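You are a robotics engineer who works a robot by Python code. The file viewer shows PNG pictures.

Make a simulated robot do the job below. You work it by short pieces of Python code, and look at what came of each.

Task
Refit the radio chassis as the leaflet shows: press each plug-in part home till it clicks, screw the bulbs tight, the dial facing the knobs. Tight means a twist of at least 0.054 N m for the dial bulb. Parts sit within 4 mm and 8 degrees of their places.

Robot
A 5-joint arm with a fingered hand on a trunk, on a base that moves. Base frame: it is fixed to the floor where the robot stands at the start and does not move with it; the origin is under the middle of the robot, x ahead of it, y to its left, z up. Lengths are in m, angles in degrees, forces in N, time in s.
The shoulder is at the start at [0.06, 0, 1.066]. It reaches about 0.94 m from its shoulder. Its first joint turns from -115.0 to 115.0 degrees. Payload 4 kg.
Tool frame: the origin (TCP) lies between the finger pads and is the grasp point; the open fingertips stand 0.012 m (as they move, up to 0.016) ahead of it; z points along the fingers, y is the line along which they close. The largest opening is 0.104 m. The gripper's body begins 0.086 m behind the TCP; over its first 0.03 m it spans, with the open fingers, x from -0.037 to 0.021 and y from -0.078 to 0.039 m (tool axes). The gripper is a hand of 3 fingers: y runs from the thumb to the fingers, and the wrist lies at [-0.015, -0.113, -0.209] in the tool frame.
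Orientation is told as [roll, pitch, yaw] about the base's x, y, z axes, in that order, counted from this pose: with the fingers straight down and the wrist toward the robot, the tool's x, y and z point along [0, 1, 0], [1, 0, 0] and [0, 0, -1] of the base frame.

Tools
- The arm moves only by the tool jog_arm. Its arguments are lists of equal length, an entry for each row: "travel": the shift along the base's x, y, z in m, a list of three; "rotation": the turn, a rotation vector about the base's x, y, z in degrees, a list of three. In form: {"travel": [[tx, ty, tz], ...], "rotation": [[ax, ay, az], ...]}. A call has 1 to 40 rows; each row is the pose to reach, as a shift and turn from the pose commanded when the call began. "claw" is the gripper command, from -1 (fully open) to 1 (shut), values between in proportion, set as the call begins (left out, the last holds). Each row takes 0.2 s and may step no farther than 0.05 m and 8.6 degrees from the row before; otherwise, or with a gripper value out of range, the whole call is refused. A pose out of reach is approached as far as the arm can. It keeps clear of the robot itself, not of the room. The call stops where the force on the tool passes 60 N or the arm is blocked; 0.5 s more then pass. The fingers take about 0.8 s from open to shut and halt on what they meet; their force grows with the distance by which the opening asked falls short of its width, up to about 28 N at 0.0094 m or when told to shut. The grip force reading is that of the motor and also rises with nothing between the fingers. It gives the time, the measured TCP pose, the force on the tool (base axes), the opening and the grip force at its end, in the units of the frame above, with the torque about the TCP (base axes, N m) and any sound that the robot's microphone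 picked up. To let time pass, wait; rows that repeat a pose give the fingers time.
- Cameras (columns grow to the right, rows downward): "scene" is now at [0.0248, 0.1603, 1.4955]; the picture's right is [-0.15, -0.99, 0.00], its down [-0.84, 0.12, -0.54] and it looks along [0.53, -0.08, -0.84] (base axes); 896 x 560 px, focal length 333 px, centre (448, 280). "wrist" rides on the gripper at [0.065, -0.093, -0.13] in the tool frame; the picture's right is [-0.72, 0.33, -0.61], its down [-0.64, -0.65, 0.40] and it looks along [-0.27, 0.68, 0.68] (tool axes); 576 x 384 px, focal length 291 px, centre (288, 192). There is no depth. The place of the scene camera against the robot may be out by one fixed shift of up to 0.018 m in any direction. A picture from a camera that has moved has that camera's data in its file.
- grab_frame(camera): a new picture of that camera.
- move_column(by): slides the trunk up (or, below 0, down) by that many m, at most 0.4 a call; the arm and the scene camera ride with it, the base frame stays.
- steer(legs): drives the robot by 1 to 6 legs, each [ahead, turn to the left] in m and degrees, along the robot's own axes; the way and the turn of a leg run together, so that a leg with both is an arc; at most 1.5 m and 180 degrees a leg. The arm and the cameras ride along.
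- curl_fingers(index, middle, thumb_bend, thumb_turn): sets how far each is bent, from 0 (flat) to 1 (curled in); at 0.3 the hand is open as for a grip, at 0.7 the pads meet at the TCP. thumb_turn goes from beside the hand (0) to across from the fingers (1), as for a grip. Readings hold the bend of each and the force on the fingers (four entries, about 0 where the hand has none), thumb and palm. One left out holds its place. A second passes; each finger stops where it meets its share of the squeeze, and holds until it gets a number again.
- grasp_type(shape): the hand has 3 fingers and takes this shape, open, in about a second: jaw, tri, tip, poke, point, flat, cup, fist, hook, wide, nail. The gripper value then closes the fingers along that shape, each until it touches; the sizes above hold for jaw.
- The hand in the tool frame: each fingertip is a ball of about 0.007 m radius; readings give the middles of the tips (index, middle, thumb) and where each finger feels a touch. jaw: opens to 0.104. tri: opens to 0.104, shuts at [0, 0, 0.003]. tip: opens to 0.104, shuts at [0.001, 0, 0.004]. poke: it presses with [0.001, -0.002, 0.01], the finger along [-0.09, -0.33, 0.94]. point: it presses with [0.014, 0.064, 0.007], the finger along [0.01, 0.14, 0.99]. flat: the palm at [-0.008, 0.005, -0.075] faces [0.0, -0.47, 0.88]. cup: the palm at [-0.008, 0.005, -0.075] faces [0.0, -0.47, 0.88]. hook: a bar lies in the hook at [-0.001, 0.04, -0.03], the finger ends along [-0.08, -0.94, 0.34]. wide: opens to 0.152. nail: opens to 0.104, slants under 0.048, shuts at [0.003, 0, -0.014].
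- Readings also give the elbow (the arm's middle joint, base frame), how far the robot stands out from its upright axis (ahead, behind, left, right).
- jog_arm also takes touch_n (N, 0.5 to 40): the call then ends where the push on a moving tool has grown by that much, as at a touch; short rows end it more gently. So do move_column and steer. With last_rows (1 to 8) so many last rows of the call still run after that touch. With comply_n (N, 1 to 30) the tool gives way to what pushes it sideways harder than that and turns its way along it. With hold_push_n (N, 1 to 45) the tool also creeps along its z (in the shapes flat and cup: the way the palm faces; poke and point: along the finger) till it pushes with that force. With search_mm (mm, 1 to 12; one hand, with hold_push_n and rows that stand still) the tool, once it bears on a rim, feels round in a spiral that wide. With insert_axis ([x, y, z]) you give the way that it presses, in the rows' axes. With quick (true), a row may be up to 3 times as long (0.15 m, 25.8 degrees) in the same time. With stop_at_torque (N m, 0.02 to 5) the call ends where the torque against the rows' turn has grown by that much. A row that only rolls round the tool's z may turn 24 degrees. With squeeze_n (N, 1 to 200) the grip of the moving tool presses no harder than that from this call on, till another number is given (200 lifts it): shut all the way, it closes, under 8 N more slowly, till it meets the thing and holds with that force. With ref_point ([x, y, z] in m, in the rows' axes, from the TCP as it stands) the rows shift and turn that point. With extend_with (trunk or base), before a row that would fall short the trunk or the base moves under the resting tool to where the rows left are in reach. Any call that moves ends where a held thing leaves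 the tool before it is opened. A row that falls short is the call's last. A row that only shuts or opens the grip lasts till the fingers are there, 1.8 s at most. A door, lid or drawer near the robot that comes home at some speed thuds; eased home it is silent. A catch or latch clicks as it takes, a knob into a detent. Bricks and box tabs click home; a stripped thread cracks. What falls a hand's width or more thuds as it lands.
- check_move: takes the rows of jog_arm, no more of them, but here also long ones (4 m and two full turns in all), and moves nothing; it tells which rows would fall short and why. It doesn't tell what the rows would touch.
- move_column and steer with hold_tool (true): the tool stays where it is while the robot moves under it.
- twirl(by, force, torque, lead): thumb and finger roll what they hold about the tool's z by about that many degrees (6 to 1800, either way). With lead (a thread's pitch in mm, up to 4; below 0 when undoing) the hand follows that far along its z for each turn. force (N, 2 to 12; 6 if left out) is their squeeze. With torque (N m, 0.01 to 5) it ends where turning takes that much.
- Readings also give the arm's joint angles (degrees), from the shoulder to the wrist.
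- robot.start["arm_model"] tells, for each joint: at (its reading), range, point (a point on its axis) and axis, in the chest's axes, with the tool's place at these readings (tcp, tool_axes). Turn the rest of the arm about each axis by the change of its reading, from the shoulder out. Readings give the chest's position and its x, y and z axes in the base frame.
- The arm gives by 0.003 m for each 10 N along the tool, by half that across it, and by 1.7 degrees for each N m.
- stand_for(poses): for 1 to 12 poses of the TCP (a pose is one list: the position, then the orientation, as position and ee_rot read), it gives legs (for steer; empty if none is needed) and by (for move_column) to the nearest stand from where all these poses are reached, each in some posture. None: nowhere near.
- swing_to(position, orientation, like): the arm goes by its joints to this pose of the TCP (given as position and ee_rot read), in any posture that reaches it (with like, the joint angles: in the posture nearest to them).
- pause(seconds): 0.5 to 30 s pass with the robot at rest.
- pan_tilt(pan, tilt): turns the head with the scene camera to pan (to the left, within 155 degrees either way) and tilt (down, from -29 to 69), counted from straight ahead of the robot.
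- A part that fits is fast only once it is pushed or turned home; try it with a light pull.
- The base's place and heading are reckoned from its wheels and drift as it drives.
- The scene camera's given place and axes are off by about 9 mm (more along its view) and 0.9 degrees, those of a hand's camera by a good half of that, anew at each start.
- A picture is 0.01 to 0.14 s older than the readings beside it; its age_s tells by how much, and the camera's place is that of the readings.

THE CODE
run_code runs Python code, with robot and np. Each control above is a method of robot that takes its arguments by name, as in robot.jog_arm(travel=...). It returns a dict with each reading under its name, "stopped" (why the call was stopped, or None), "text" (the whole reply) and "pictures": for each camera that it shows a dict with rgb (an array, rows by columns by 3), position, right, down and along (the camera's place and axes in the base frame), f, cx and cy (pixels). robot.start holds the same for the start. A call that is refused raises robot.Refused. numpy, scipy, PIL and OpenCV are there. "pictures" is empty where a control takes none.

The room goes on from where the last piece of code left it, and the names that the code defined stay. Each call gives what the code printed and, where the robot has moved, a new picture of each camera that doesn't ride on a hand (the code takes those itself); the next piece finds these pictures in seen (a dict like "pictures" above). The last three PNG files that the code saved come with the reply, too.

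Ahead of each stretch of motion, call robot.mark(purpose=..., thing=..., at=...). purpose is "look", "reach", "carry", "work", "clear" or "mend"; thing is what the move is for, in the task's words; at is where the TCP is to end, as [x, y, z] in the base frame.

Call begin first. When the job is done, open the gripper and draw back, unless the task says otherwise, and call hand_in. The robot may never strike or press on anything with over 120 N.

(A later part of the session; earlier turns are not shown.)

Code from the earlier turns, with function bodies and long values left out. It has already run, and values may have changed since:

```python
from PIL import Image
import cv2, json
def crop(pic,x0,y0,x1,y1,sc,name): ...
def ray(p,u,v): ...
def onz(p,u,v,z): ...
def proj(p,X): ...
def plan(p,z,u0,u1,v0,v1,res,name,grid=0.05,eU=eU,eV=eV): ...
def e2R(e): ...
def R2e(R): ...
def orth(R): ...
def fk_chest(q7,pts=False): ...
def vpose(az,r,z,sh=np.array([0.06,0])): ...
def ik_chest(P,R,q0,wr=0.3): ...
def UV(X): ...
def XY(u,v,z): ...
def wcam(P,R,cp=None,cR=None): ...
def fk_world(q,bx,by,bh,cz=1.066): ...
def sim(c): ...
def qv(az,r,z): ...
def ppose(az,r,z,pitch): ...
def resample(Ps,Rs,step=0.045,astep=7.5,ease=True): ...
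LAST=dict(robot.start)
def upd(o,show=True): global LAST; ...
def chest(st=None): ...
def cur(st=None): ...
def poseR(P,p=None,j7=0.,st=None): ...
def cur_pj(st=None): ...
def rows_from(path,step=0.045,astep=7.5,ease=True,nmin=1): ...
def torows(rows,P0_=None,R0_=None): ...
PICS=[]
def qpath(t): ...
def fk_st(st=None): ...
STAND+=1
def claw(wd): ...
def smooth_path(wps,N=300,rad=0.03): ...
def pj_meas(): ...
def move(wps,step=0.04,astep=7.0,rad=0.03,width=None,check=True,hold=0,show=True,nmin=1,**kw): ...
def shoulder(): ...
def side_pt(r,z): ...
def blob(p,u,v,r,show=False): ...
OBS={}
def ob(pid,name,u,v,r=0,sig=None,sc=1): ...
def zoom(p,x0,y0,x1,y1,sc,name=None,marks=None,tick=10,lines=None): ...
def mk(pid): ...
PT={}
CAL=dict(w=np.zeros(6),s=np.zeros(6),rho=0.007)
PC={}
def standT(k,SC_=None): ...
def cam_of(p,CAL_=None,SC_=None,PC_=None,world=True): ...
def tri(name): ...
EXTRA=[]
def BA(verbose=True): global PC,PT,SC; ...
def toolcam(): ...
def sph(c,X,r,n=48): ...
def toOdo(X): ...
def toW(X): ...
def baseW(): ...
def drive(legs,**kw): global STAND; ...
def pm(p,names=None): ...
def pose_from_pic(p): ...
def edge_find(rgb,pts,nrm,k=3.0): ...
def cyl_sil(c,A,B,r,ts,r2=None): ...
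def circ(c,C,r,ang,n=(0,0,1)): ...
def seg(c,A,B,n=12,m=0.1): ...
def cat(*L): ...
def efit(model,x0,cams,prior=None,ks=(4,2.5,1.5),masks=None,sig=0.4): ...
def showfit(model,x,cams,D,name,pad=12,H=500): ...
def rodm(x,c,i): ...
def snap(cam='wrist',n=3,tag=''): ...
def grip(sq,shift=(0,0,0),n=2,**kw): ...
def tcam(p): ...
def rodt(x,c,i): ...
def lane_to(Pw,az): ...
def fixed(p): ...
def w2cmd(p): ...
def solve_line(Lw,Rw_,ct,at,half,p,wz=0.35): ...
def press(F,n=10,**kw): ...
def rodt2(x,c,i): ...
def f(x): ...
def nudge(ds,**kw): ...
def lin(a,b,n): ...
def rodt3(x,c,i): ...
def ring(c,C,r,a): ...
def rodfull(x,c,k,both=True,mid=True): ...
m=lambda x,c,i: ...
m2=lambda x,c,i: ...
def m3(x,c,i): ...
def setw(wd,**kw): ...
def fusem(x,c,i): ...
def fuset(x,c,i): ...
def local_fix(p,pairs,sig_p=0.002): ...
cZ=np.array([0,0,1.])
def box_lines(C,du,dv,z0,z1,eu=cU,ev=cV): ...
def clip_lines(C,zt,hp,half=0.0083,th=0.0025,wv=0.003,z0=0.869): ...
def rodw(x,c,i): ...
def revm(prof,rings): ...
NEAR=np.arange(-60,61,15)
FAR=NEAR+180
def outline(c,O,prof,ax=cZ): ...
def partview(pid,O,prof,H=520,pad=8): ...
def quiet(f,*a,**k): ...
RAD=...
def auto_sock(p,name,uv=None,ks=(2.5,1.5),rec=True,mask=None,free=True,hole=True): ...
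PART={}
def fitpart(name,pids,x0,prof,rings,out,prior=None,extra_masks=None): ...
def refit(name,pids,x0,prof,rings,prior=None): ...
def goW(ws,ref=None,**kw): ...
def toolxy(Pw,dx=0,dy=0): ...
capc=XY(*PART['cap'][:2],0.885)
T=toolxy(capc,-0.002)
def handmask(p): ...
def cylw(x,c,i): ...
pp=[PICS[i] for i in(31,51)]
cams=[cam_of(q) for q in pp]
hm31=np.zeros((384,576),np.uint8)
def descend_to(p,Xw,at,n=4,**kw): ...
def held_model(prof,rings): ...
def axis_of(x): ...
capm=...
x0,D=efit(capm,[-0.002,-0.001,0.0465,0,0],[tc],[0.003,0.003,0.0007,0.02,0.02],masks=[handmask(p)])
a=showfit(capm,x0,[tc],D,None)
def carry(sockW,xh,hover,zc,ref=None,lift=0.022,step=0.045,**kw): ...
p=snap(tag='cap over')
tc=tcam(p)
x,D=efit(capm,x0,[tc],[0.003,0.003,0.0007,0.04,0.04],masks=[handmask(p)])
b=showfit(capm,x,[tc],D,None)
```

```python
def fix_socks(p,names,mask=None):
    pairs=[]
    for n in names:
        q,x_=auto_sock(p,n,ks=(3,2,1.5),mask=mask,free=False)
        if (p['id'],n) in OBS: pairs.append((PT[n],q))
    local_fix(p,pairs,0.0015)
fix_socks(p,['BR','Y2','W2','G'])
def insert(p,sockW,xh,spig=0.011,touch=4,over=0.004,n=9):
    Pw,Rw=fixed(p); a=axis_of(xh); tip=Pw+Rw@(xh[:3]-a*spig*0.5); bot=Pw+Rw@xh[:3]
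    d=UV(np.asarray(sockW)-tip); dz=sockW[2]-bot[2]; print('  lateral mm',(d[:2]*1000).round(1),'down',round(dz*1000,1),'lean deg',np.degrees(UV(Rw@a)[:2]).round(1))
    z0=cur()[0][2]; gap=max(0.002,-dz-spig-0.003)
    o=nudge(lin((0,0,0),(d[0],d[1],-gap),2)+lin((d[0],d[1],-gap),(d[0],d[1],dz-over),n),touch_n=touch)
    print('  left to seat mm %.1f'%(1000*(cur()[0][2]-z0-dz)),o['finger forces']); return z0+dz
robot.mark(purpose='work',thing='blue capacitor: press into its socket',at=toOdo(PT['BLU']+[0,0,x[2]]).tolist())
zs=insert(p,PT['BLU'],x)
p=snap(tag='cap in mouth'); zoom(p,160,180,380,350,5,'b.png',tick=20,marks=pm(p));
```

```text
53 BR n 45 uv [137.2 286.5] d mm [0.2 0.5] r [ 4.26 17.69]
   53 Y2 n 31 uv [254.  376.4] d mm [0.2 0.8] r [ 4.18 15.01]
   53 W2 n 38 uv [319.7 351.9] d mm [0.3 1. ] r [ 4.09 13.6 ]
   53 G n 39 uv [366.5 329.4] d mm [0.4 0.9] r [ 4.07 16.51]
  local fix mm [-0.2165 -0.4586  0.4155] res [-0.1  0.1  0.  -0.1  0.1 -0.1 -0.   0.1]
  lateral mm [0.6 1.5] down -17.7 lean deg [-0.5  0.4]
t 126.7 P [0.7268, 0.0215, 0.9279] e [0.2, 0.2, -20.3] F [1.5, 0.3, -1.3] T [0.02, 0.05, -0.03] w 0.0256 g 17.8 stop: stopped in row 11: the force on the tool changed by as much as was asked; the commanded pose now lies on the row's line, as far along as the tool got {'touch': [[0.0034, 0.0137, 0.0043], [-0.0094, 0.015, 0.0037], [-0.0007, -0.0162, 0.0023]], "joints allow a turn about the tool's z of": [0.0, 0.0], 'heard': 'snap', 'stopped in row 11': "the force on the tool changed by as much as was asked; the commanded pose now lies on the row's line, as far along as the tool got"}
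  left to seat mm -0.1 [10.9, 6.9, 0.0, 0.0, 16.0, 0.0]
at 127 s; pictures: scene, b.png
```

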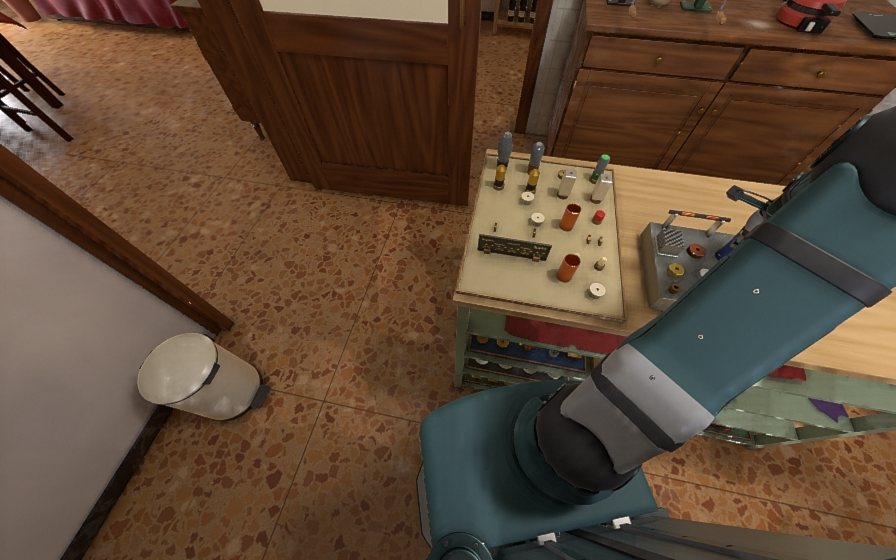

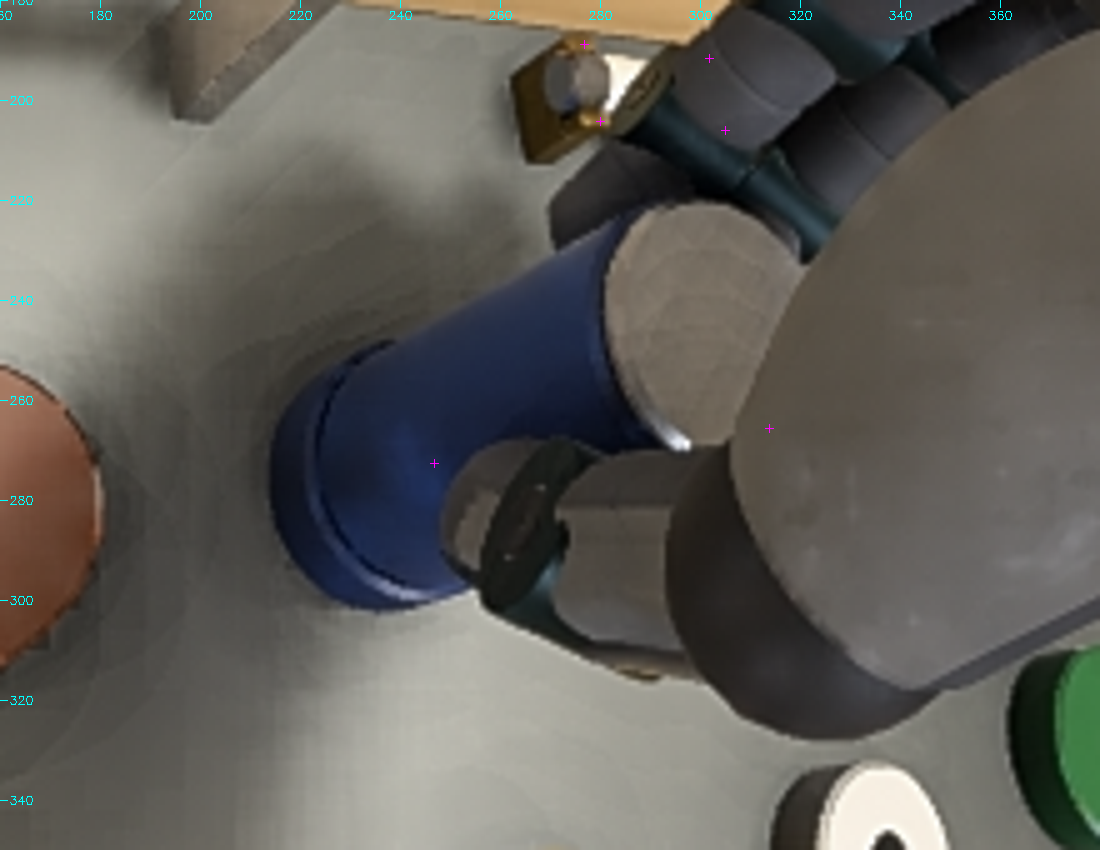

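```python
def pull(d=0.003):
    z0=cur()[0][2]; o=nudge([(0,0,d*0.6),(0,0,d),(0,0,d),(0,0,d)]); print('  rose mm %.1f'%(1000*(cur()[0][2]-z0))); return o
o=pull(0.003)
p2=snap(tag='cap pulled'); Image.fromarray(np.hstack([zoom(q,200,220,300,320,7,tick=20) for q in(p,p2)])).save('a.png')
```

```text
t 127.5 P [0.7265, 0.0216, 0.9283] e [0.3, 0.3, -20.3] F [4.8, -0.4, -4.7] T [0.02, 0.03, 0.01] w 0.0251 g 18.1 stop: None {'mean force': [3.87, -0.62, -4.85], 'touch': [[0.004, 0.014, 0.0044], [-0.0102, 0.0153, 0.0038], [-0.0009, -0.0149, 0.0017]], "joints allow a turn about the tool's z of": [0.0, 0.0]}
  rose mm 1.1
at 128 s; pictures: scene, a.png
```

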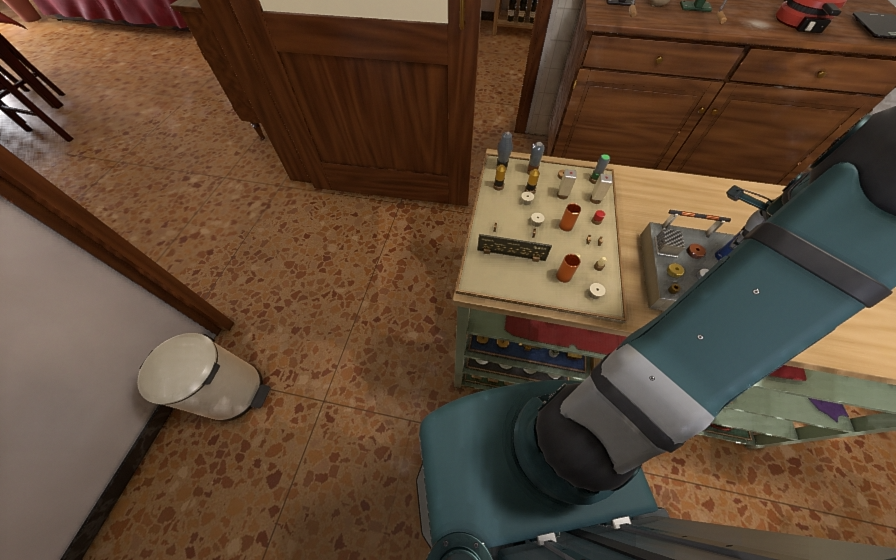

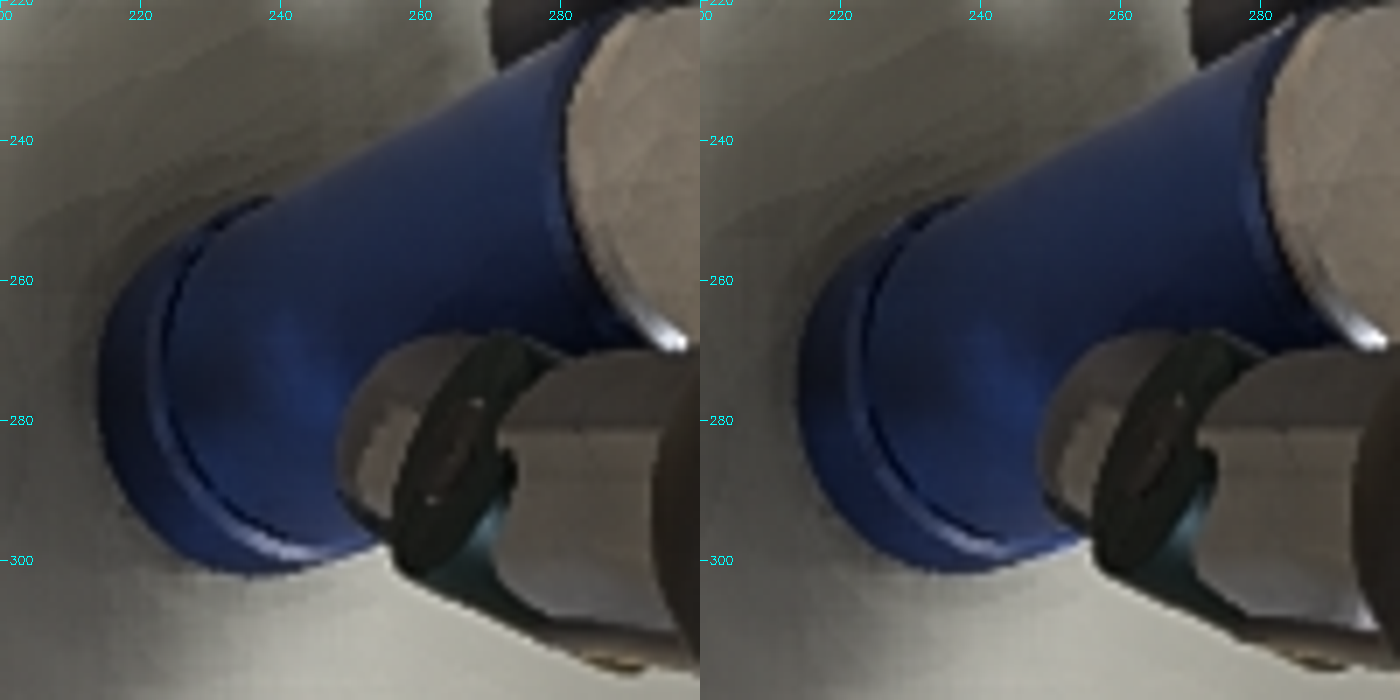

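```python
def release(wd,thing):
    robot.mark(purpose='clear',thing=thing,at=(cur()[0]+[0,0,0.05]).tolist()); return setw(wd)
def goto_over(Xw,dx,hover,zc,thing,width=None,step=0.045,dy=0,r1=None):
    P_,R_=cur(); T=toOdo(toolxy(Xw,dx,dy)); robot.mark(purpose='reach',thing=thing,at=T.tolist()); T=T+[0,0,hover]
    return move([[P_[0],P_[1],zc],[T[0],T[1],zc],T],rad=[r1 or min(0.04,(zc-P_[2])*0.45),min(0.06,max(0.005,zc-T[2]-0.01))],width=width,step=step)
release(0.044,'blue capacitor')
plugc=XY(*PART['plug'][:2],0.8515)+XY(0,-0.002,0)
goto_over(plugc,-0.002,0.032,0.99,'red plug')
p=snap(tag='plug pre'); print(p['id'])
pp=[p]; cams=[cam_of(p)]
x,D=efit(cylw,[*UV(plugc)[:2],0.8391,0.8555,0.0122],cams,[0.004,0.004,0.0005,0.0005,0.0002],masks=[handmask(p)],ks=(5,3,2,1.5)); a=showfit(cylw,x,cams,D,'a.png')
zoom(p,60,60,400,384,3,'b.png',tick=20,marks=pm(p));
```

```text
t 129.6 P [0.7259, 0.021, 0.9287] e [0.2, 0.0, -20.3] F [0.2, 0.4, -0.1] T [0.01, -0.01, -0.01] w 0.0435 g 0.1 stop: None {'mean force': [0.17, -0.14, -0.9], "joints allow a turn about the tool's z of": [0.0, 0.0]}
t 132.3 P [0.7294, 0.3064, 0.8866] e [-0.1, -0.1, 7.3] F [-0.1, 0.3, 0.0] T [-0.03, -0.01, 0.0] w 0.0435 g 0.1 stop: None {"joints allow a turn about the tool's z of": [0.0, 0.0]}
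   err mm [0.6 0.8 3.1] rot [-0.09 -0.11  0.17]
56
  efit n 17 rms px 0.49 x [0.7863 0.0249 0.8393 0.8552 0.0121] sd mm [0.22 0.25 0.45 0.42 0.15]
at 132 s; pictures: scene, a.png, b.png
```

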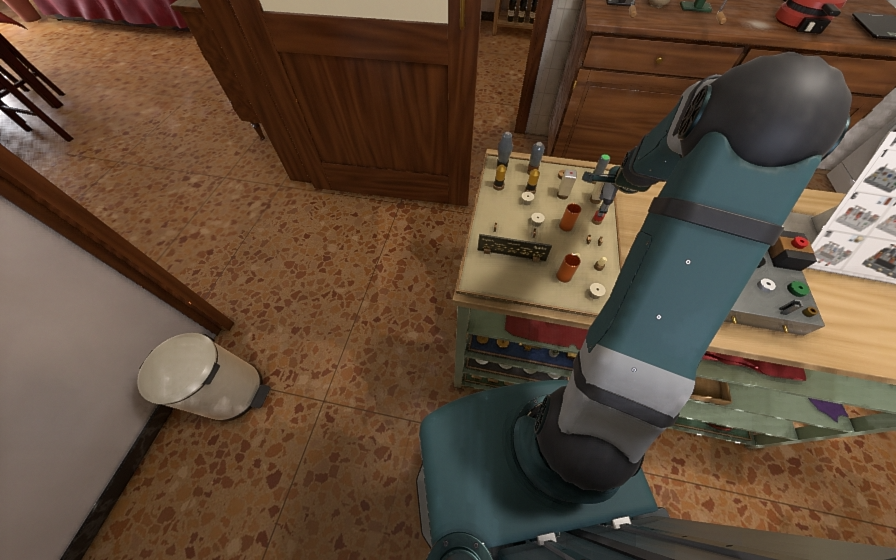

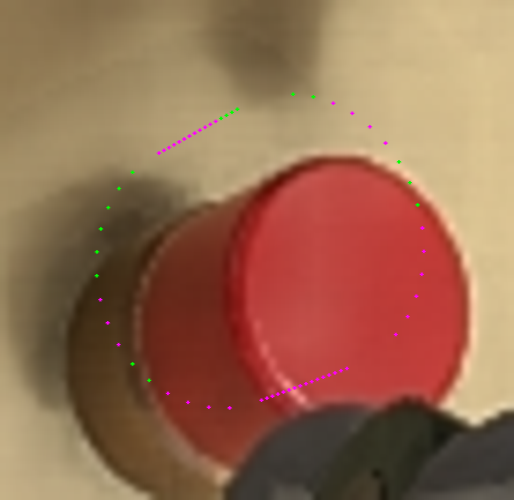

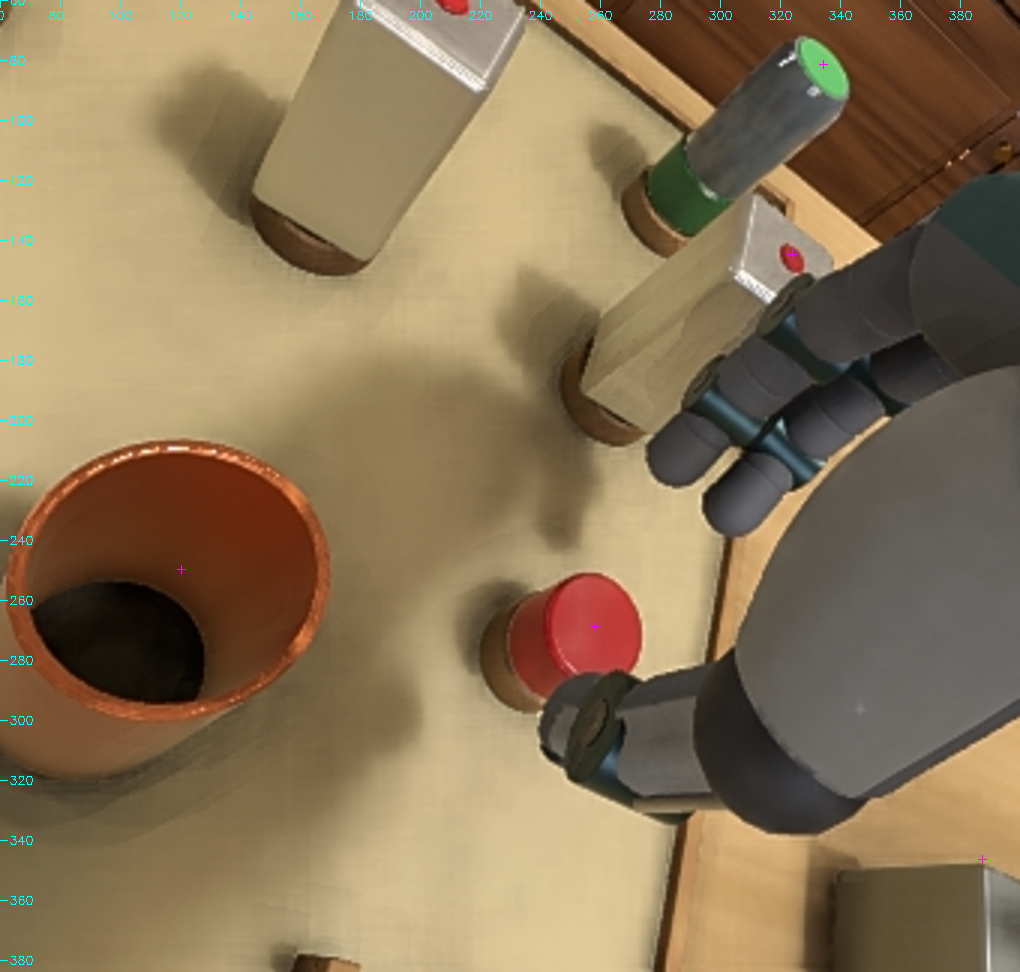

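```python
x,D=efit(cylw,[*UV(PT['plug'])[:2],0.8391,0.8555,0.0122],cams,[0.004,0.004,0.0005,0.0005,0.0002],masks=[handmask(p)],ks=(3,2,1.5)); a=showfit(cylw,x,cams,D,None)
ob(56,'C2',60+791/3,60+258/3,4); ob(56,'eye',60+822/3,60+67/3,sig=0.4); OBS[(56,'plug')]=(proj(cams[0],XY(x[0],x[1],0.8558)),0.3); ob(56,'cBL',60+983/3,60+864/3,sig=0.5)
assert D[0][2].sum()>28
descend_to(p,XY(x[0],x[1],0.8505),[-0.0025,-0.0005,0])
o=grip(14,n=1)
p=snap(tag='plug gripped'); print(p['id'],UV(fixed(p)[0]))
plugm=held_model([(0,0.0165,0.0122,0.0122,8)],[(0.0,0.012,np.arange(-72,73,8)),(0.0165,0.012,np.arange(0,360,10))])
tc=tcam(p); x0,D=efit(plugm,[-0.0025,-0.001,fixed(p)[0][2]-0.839,0,0],[tc],[0.003,0.003,0.0007,0.02,0.02],masks=[handmask(p)]); b=showfit(plugm,x0,[tc],D,None)
Image.fromarray(np.hstack([a,b])).save('a.png')
```

```text
efit n 39 rms px 0.25 x [0.7826 0.0194 0.8389 0.8558 0.0122] sd mm [0.18 0.21 0.43 0.38 0.12]
  go mm [ -1.9  -1.6 -35.1]
t 133.5 P [0.7276, 0.3048, 0.8509] e [-0.2, 0.0, 7.3] F [0.2, -0.1, -0.1] T [0.0, 0.01, 0.02] w 0.0435 g 0.1 stop: None {"joints allow a turn about the tool's z of": [0.0, 0.0]}
t 135.0 P [0.7273, 0.3047, 0.8514] e [-0.2, -0.1, 7.3] F [0.2, -1.1, -0.4] T [0.04, 0.02, 0.01] w 0.0183 g 10.1 stop: None {'mean force': [0.12, -0.17, -0.09], 'touch': [[0.0049, 0.0095, 0.0041], [-0.009, 0.0107, 0.0046], [0.0001, -0.0135, 0.002]], "joints allow a turn about the tool's z of": [0.0, 0.0]}
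   fingers [2.7, 2.5, 0.1, 0.0, 4.7, 0.0] [[0.0053, 0.0133, 0.0041], [-0.011, 0.0162, 0.0035], [-0.0005, -0.0182, 0.0026]] {'touch': [[0.0049, 0.0095, 0.0041], [-0.009, 0.0107, 0.0046], [0.0001, -0.0135, 0.002]]}
57 [0.7856 0.023  0.8511]
  efit n 14 rms px 0.16 x [-0.0035 -0.0012  0.0122  0.0112 -0.0118] sd mm [ 0.27  0.49  0.68 11.62 15.81]
at 135 s; pictures: scene, a.png
```

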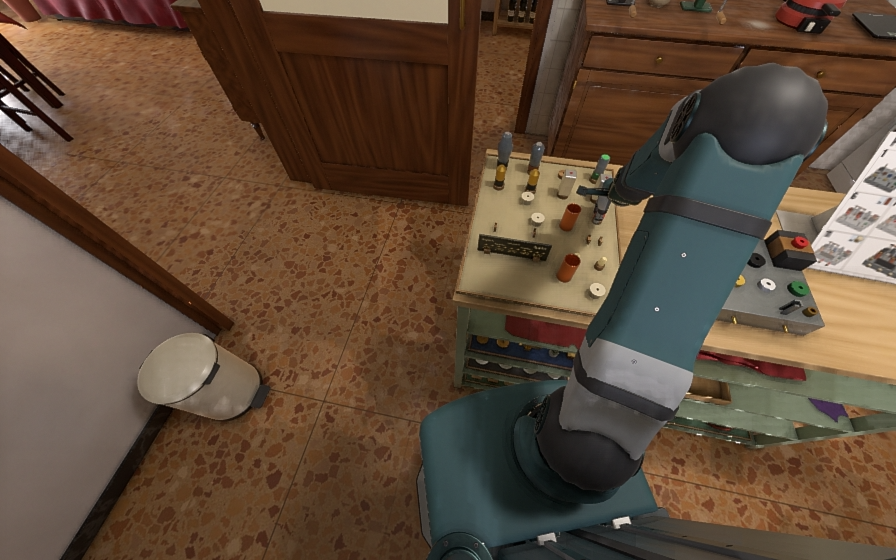

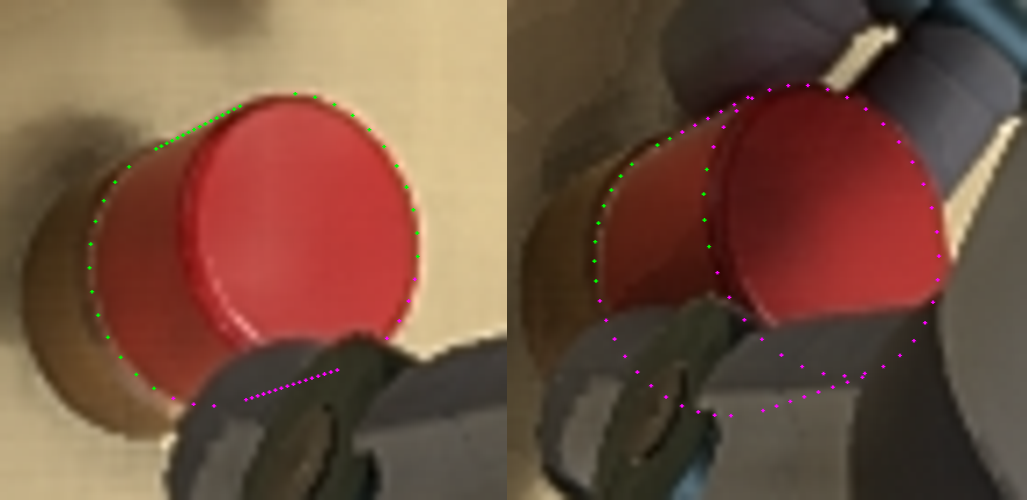

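```python
def thumbmask(p):
    q=dict(p); st=dict(p['st']); T=np.array(st['fingertips']); T[:2,2]=-1; st['fingertips']=T; q['st']=st
    return handmask(q)
x0,D=efit(plugm,x0,[tc],[0.003,0.003,0.0005,0.02,0.02],masks=[thumbmask(p)])
robot.mark(purpose='carry',thing='red plug',at=toOdo(PT['RED']+[0,0,x0[2]]).tolist())
carry(PT['RED'],x0,0.018,0.995)
p=snap(tag='plug over'); print(p['id'],LAST['fingertips'],LAST['finger forces'])
tc=tcam(p); x,D=efit(plugm,x0,[tc],[0.003,0.003,0.0007,0.04,0.04],masks=[thumbmask(p)]); b=showfit(plugm,x,[tc],D,'a.png')
zoom(p,0,100,400,384,3,'b.png',tick=20,marks=pm(p));
```

```text
efit n 35 rms px 0.29 x [-0.0035 -0.001   0.0117  0.0187 -0.0305] sd mm [ 0.21  0.38  0.46  7.18 12.3 ]
t 136.1 P [0.7268, 0.3053, 0.8731] e [-0.2, -0.1, 7.3] F [-0.4, 0.8, -0.2] T [0.01, 0.03, -0.02] w 0.0175 g 13.2 stop: None {'touch': [[0.004, 0.0089, 0.0036], [-0.0086, 0.0109, 0.0039], [0.0001, -0.0123, 0.0029]], "joints allow a turn about the tool's z of": [0.0, 0.0]}
t 139.3 P [0.802, -0.095, 0.9532] e [-0.1, 0.1, -26.6] F [0.0, 0.6, 0.1] T [0.0, 0.03, -0.01] w 0.0172 g 13.6 stop: None {'touch': [[0.004, 0.0103, 0.0043], [-0.0089, 0.0108, 0.0037], [0.0004, -0.0118, 0.003]], "joints allow a turn about the tool's z of": [0.0, 0.0]}
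   err mm [ 1.2 -0.5  1. ] rot [-0.05  0.14  0.04]
58 [[0.0056, 0.0132, 0.0032], [-0.0116, 0.0151, 0.0045], [0.0005, -0.0172, 0.0025]] [7.3, 6.1, 0.1, 0.0, 12.4, 0.0]
  efit n 31 rms px 0.30 x [-0.0035 -0.0002  0.0109  0.0049 -0.0465] sd mm [ 0.28  0.53  0.61  8.28 19.03]
at 139 s; pictures: scene, a.png, b.png
```

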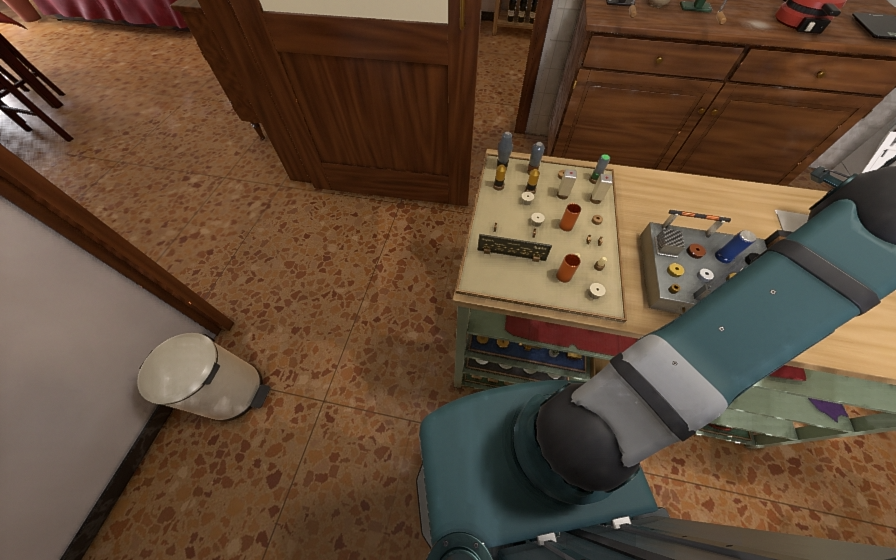

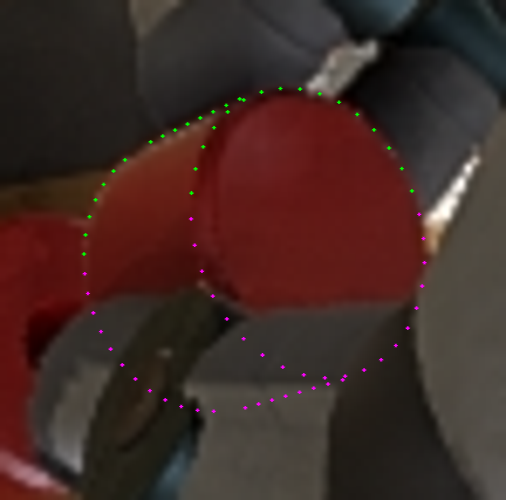

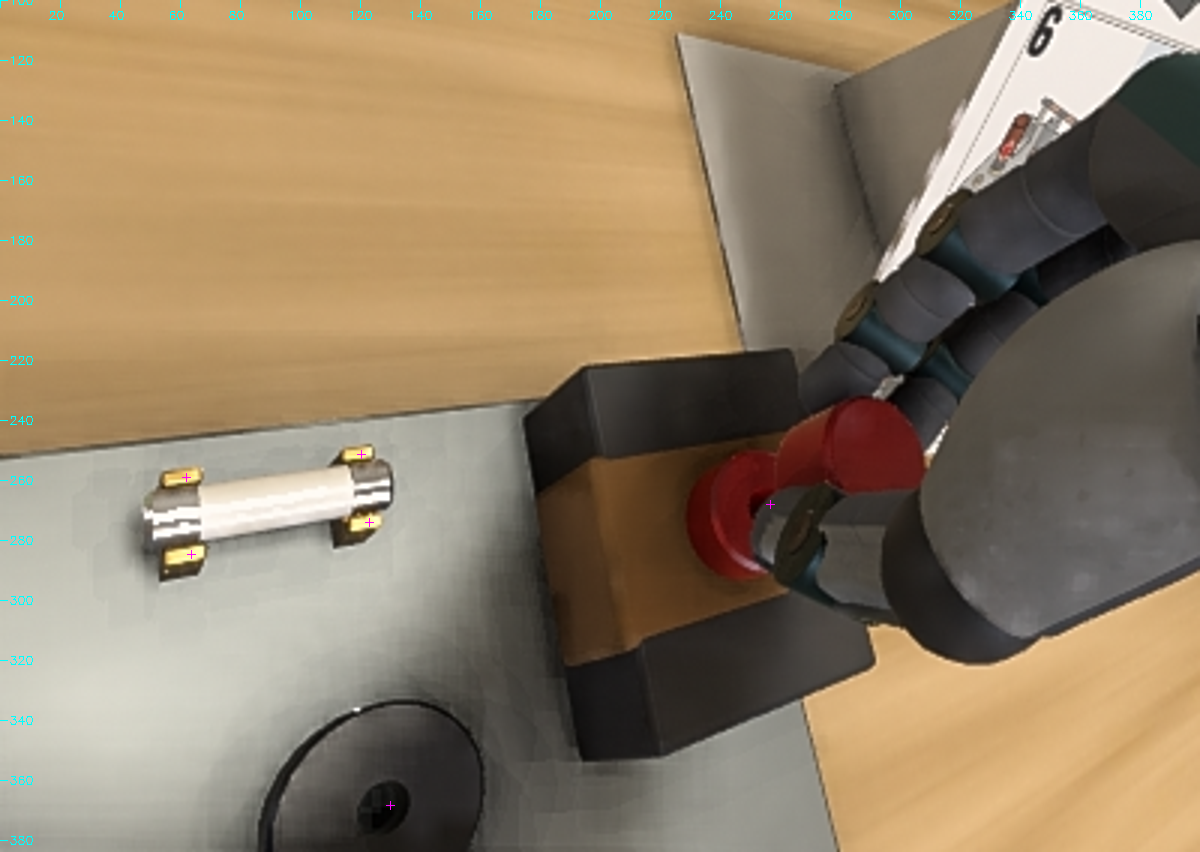

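```python
prs=dict(fLf=(60.3,259.0),fLn=(61.7,284.7),fRf=(119,251.3),fRn=(121.7,274.3),BLK=(127.7,369.0))
for n,uv in prs.items(): ob(p['id'],n,*uv,sig=0.4)
local_fix(p,[(PT[n],uv) for n,uv in prs.items()],0.0015)
c=cam_of(p)
def sockm(r,z,h=0.0095):
    def m(x,c,i):
        C=np.array([x[0],x[1],z]); return cat(circ(c,C-cZ*h,r,np.arange(-70,71,8)),cyl_sil(c,C-cZ*h,C,r,[0.2,0.4,0.6,0.8]),circ(c,C,0.0042,np.arange(-90,91,20)))
    return m
m=sockm(RAD['RED'],PT['RED'][2],0.0115)
xs,D=efit(m,PT['RED'][:2],[c],[0.002,0.002],masks=[thumbmask(p)],ks=(2.5,1.5)); showfit(m,xs,[c],D,'a.png',H=600); print(UV(np.r_[xs-PT['RED'][:2],0])*1000)
zoom(p,215,235,295,305,12,'b.png',tick=10,lines=outline(c,PT['RED'],[(0,RAD['RED']),(0,0.0042),(-0.0115,RAD['RED'])]));
```

```text
local fix mm [-0.1937 -0.8837  0.0427] res [-0.2  0.1  0.1  0.2 -0.1  0.  -0.3 -0.2  0.6 -0.2]
  efit n 27 rms px 0.27 x [ 0.7972 -0.1022] sd mm [0.08 0.08]
[-0.7059  0.9119  0.    ]
at 139 s; pictures: a.png, b.png
```

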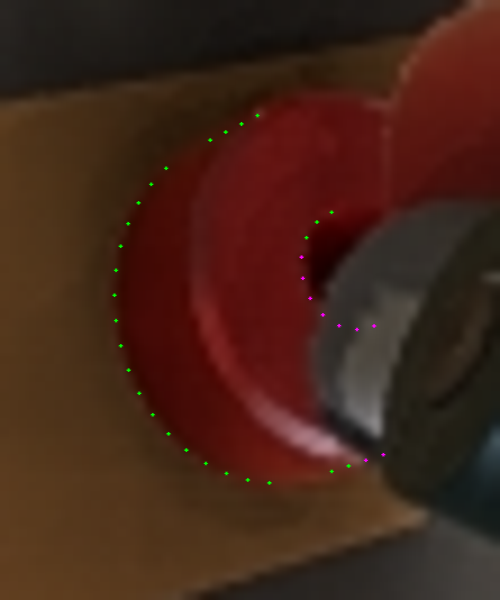

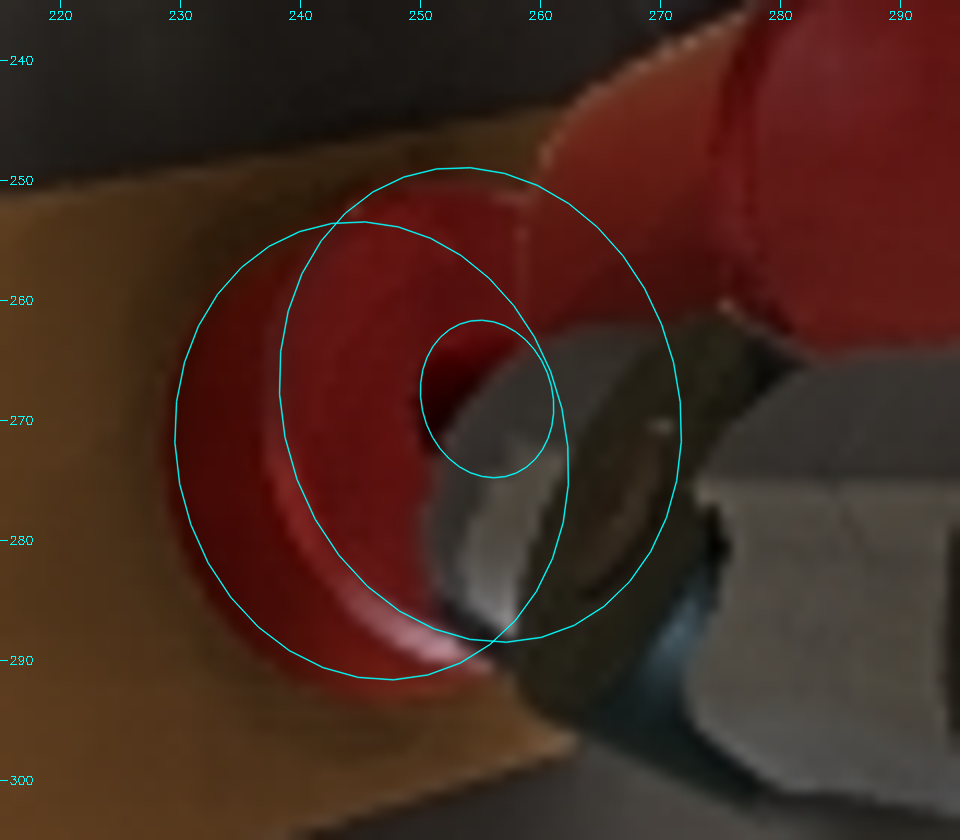

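```python
sw=np.r_[(xs*0.7+PT['RED'][:2]*0.3),PT['RED'][2]-0.0003]
xh=np.array([-0.0035,-0.0006,0.0113,0.005,-0.02])
robot.mark(purpose='work',thing='red plug: press into its socket',at=toOdo(sw+[0,0,xh[2]]).tolist())
zs=insert(p,sw,xh,touch=5)
p=snap(tag='plug in'); zoom(p,200,200,340,320,7,'b.png',tick=20,marks=pm(p));
```

```text
lateral mm [-1.1  2.8] down -19.2 lean deg [-0.6  1.1]
t 141.3 P [0.8002, -0.0922, 0.9432] e [-0.1, 0.0, -26.6] F [0.9, 0.0, 0.5] T [-0.02, 0.03, 0.01] w 0.0184 g 14.2 stop: stopped in row 7: the force on the tool changed by as much as was asked; the commanded pose now lies on the row's line, as far along as the tool got {'touch': [[0.003, 0.0092, 0.0031], [-0.0087, 0.0111, 0.0043], [-0.0013, -0.0117, 0.0018]], "joints allow a turn about the tool's z of": [0.0, 0.0], 'stopped in row 7': "the force on the tool changed by as much as was asked; the commanded pose now lies on the row's line, as far along as the tool got"}
  left to seat mm 9.7 [8.3, 6.6, 0.1, 0.1, 13.4, 0.0]
at 141 s; pictures: scene, b.png
```

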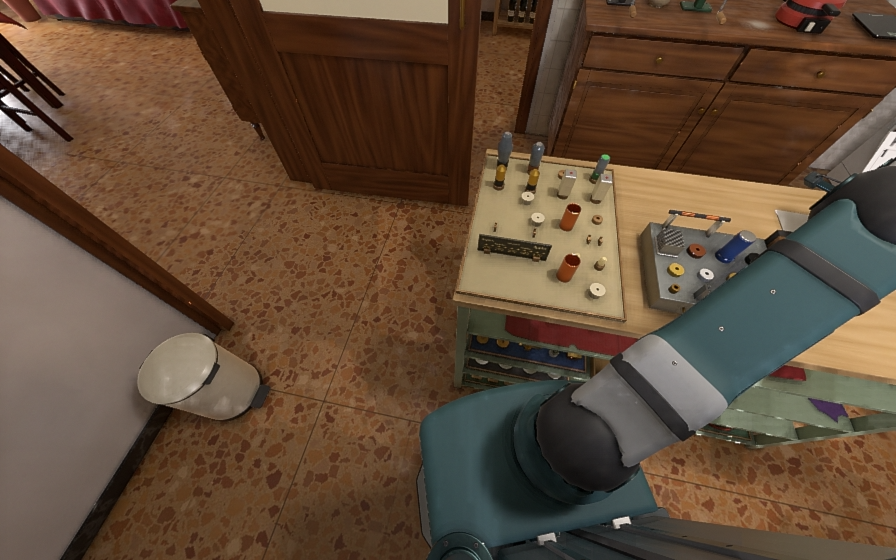

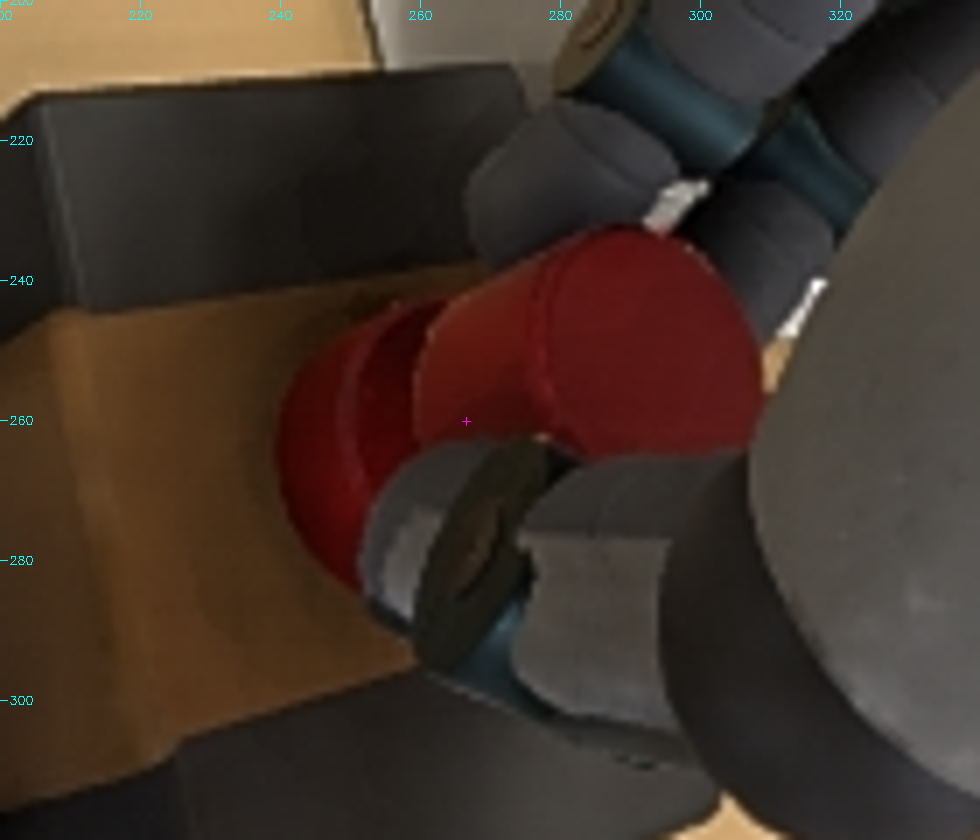

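```python
def rel_check(p,sockW,r,held,xh,h=0.0115,zprior=0.001):
    c=cam_of(p); tc=tcam(p); mk_=thumbmask(p)
    x,D2=efit(held,xh,[tc],[0.003,0.003,0.0005,0.04,0.04],masks=[mk_]); b=showfit(held,x,[tc],D2,None)
    def m(x,c,i):
        C=np.array([x[0],x[1],sockW[2]]); return cat(circ(c,C-cZ*h,r,np.arange(-75,76,6)),cyl_sil(c,C-cZ*h,C,r,[0.2,0.4,0.6,0.8]))
    xs,D=efit(m,sockW[:2],[c],[0.003,0.003],masks=[mk_],ks=(3.5,2.5,1.5)); a=showfit(m,xs,[c],D,None)
    Image.fromarray(np.hstack([a,b])).save('a.png')
    Pw,Rw=fixed(p); ax=axis_of(x); bot=Pw+Rw@x[:3]; tip=Pw+Rw@(x[:3]-ax*0.010); S_=np.r_[xs,sockW[2]]
    print('  socket-bottom mm',(UV(S_-bot)*1000).round(1),'socket-tip',(UV(S_-tip)*1000).round(1),'lean',np.degrees(UV(Rw@ax)[:2]).round(1))
    return x,S_
x,S_=rel_check(p,sw,RAD['RED'],plugm,xh)
```

```text
efit n 29 rms px 0.34 x [-0.0042  0.      0.0109  0.0297 -0.0412] sd mm [ 0.23  0.44  0.46 11.8  24.27]
  efit n 24 rms px 0.20 x [ 0.7974 -0.1027] sd mm [0.1  0.07]
  socket-bottom mm [ 0.9  1.1 -9.1] socket-tip [0.8 1.6 0.9] lean [-0.4  2.8]
at 141 s; pictures: a.png
```

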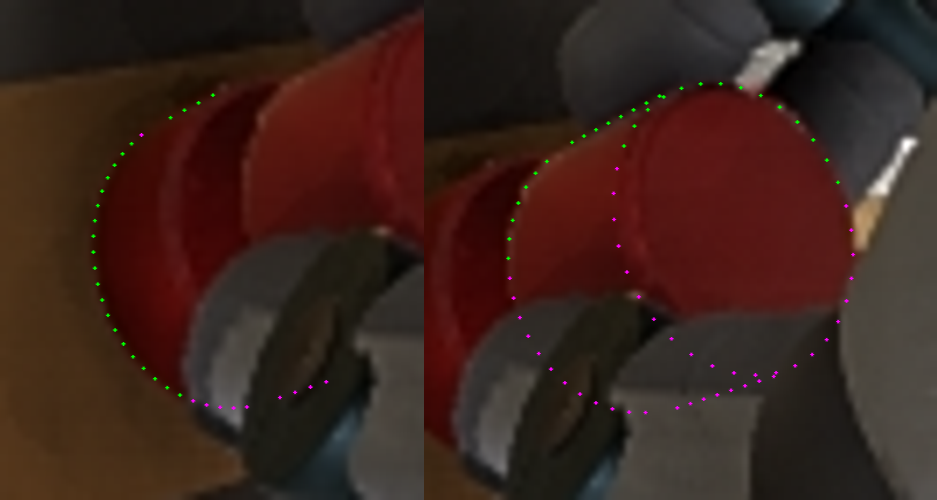

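```python
o=nudge([(0.0004,0.0007,0.0012),(0.0008,0.0015,0.001)]+lin((0.0008,0.0015,0.001),(0.0008,0.0015,-0.015),10),touch_n=6)
print('left to seat',1000*(cur()[0][2]-zs),o['finger forces'])
p=snap(tag='plug in2'); x,S_=rel_check(p,S_,RAD['RED'],plugm,x)
```

```text
t 143.2 P [0.7998, -0.0924, 0.9417] e [0.0, -0.1, -26.5] F [-0.3, -0.2, 2.5] T [-0.01, 0.03, -0.02] w 0.0184 g 14.1 stop: stopped in row 7: the force on the tool changed by as much as was asked; the commanded pose now lies on the row's line, as far along as the tool got {'touch': [[0.0025, 0.0096, 0.0034], [-0.0079, 0.011, 0.0043], [-0.0008, -0.0124, 0.0016]], "joints allow a turn about the tool's z of": [0.0, 0.0], 'stopped in row 7': "the force on the tool changed by as much as was asked; the commanded pose now lies on the row's line, as far along as the tool got"}
left to seat 8.173972452733103 [8.3, 6.6, 0.0, 0.0, 13.5, 0.0]
  efit n 33 rms px 0.33 x [-0.004  -0.0004  0.0104  0.0136 -0.0169] sd mm [ 0.21  0.4   0.45  8.66 17.29]
  efit n 25 rms px 0.25 x [ 0.7978 -0.1023] sd mm [0.1  0.08]
  socket-bottom mm [ 0.4 -0.8 -9.9] socket-tip [ 0.3 -0.5  0.1] lean [-0.3  1.4]
at 143 s; pictures: scene, a.png
```

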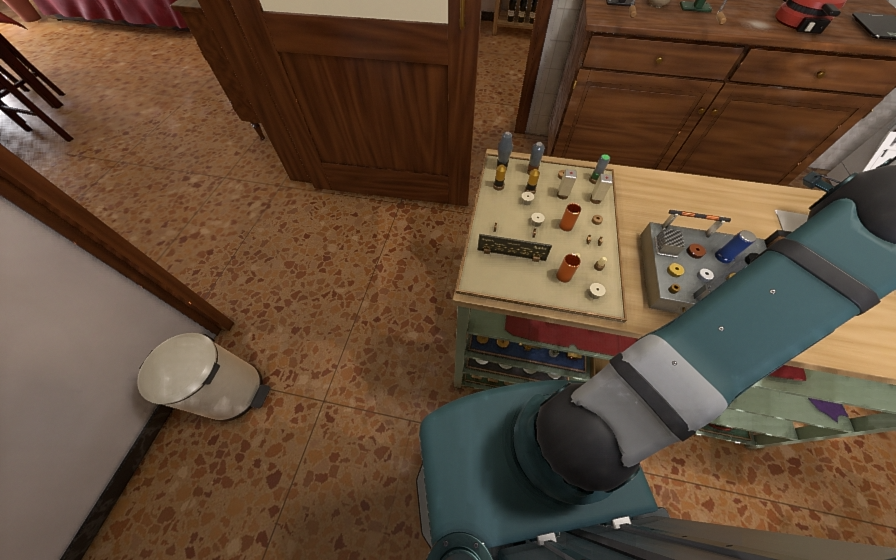

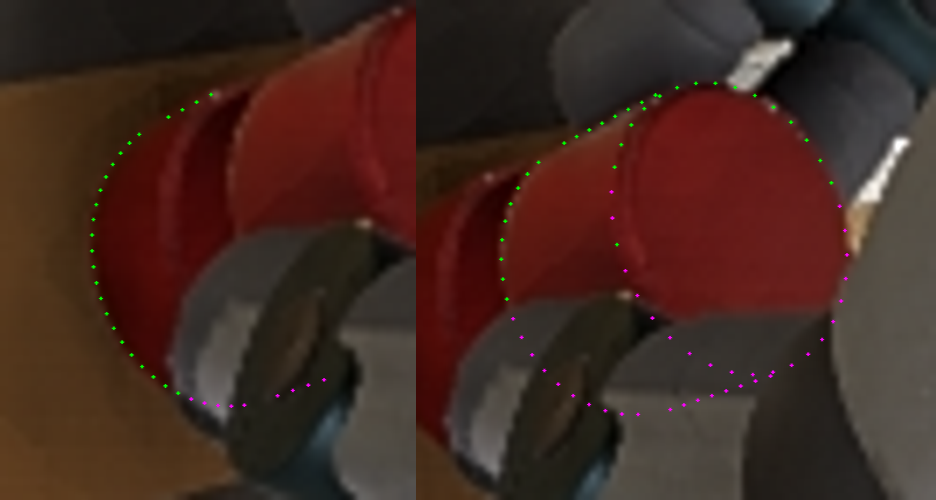

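```python
o=upd(robot.jog_arm(travel=[[0,0,0]]*3,rotation=[[0,0,0]]*3,hold_push_n=14,search_mm=2,squeeze_n=22,claw=1))
print(o['text'][-500:]); print('left to seat',1000*(cur()[0][2]-zs),o['finger forces'])
p=snap(tag='plug in3'); x,S_=rel_check(p,S_,RAD['RED'],plugm,x)
```

```text
t 147.2 P [0.8019, -0.0937, 0.9336] e [-0.3, -0.9, -26.1] F [0.4, 1.0, 0.7] T [0.0, 0.02, 0.01] w 0.0159 g 21.9 stop: stopped in row 3: it sank and bears again, or is held from two sides; the commanded pose is now the measured one {'mean force': [0.6, -0.35, 5.38], 'touch': [[0.004, 0.0094, 0.0032], [-0.0092, 0.0115, 0.0037], [0.0001, -0.0125, 0.0018]], 'out of reach, approached as far as the arm can': "row 3 (row 3: the arm can't take that pose from this posture; short by 0.0 m and 0.0 degrees)", "joints allow a turn about the tool's z of": [0.0, 0.0], 'the tool went since the first touch': [0.0015, -0.0023, -0.0096], 'heard': 'snap', 'stopped in row 3': 'it sank and bears again, or is held from two sides; the commanded pose is now the measured one'}
ut the tool's z of: [0.0, 0.0]
the tool went since the first touch: [0.0015, -0.0023, -0.0096]
trunk travel left (down, up): [-0.577, 0.413]
robot x, y, heading: [0.0991, 0.18, 40.4]
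stands out: [0.395, 0.286, 0.326, 0.72]
chest position: [0.0994, 0.1786, 1.0639]
chest axes: [[0.7608, 0.649, 0.0], [-0.649, 0.7608, -0.0001], [-0.0001, 0.0, 1.0]]
head pan, tilt: [-8.5, 57.7]
heard: snap
stopped in row 3: it sank and bears again, or is held from two sides; the commanded pose is now the measured one
left to seat 0.07397245273310649 [14.0, 10.9, 0.0, 0.0, 20.1, 0.1]
  efit n 30 rms px 0.42 x [-0.0029 -0.0008  0.0102 -0.0946 -0.0202] sd mm [ 0.25  0.44  0.47  8.65 16.77]
  efit n 16 rms px 0.17 x [ 0.7967 -0.1005] sd mm [0.15 0.09]
  socket-bottom mm [-1.1  1.5  0.5] socket-tip [-2.   1.1 10.5] lean [-5.1 -2. ]
at 147 s; pictures: scene, a.png
```

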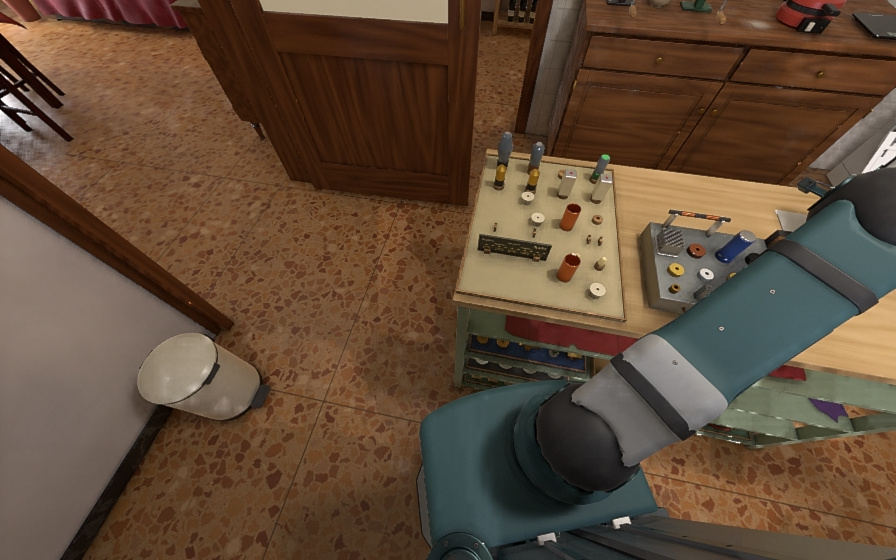

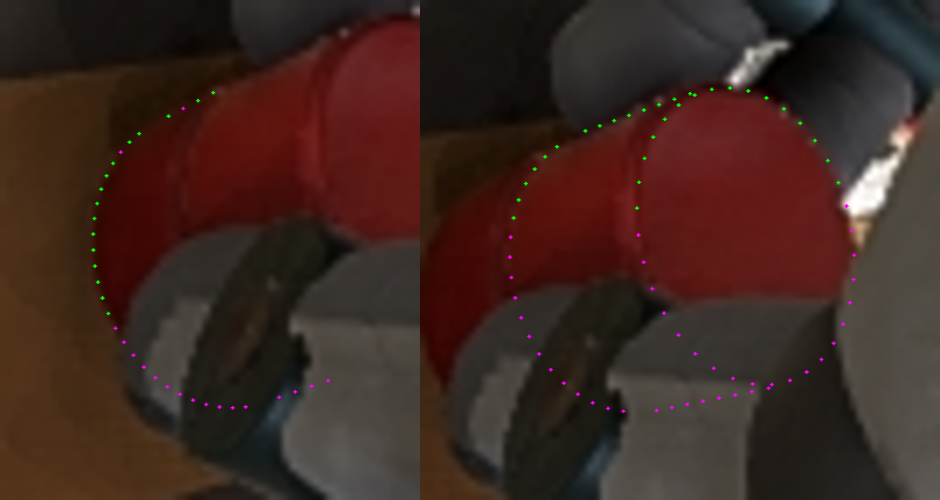

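```python
release(0.040,'red plug')
print(UV(PT['vbig']),UV(PT['vbr']))
goto_over(XY(0.947,0.288,0.90),-0.002,0.064,1.0,'big valve (black base)',width=0.066)
p=snap(tag='vbig pre'); print(p['id'])
zoom(p,100,120,400,384,4,'b.png',tick=20,marks=pm(p));
```

```text
t 148.6 P [0.8011, -0.0935, 0.9318] e [-0.3, -0.9, -26.1] F [0.4, -0.5, -1.0] T [0.02, -0.03, 0.0] w 0.0416 g 0.0 stop: None {'mean force': [0.15, -0.08, 0.51], "joints allow a turn about the tool's z of": [0.0, 0.0]}
[0.9487 0.2872 0.942 ] [0.9478 0.1966 0.9207]
t 153.1 P [0.7874, 0.6088, 0.9663] e [-0.2, 0.2, 30.2] F [-0.7, 0.0, -0.9] T [-0.02, -0.02, 0.01] w 0.0644 g 0.1 stop: None {"joints allow a turn about the tool's z of": [0.0, 0.0]}
   err mm [ 0.9 -1.5  2.3] rot [-0.29  0.07 -0.14]
62
at 153 s; pictures: scene, b.png
```

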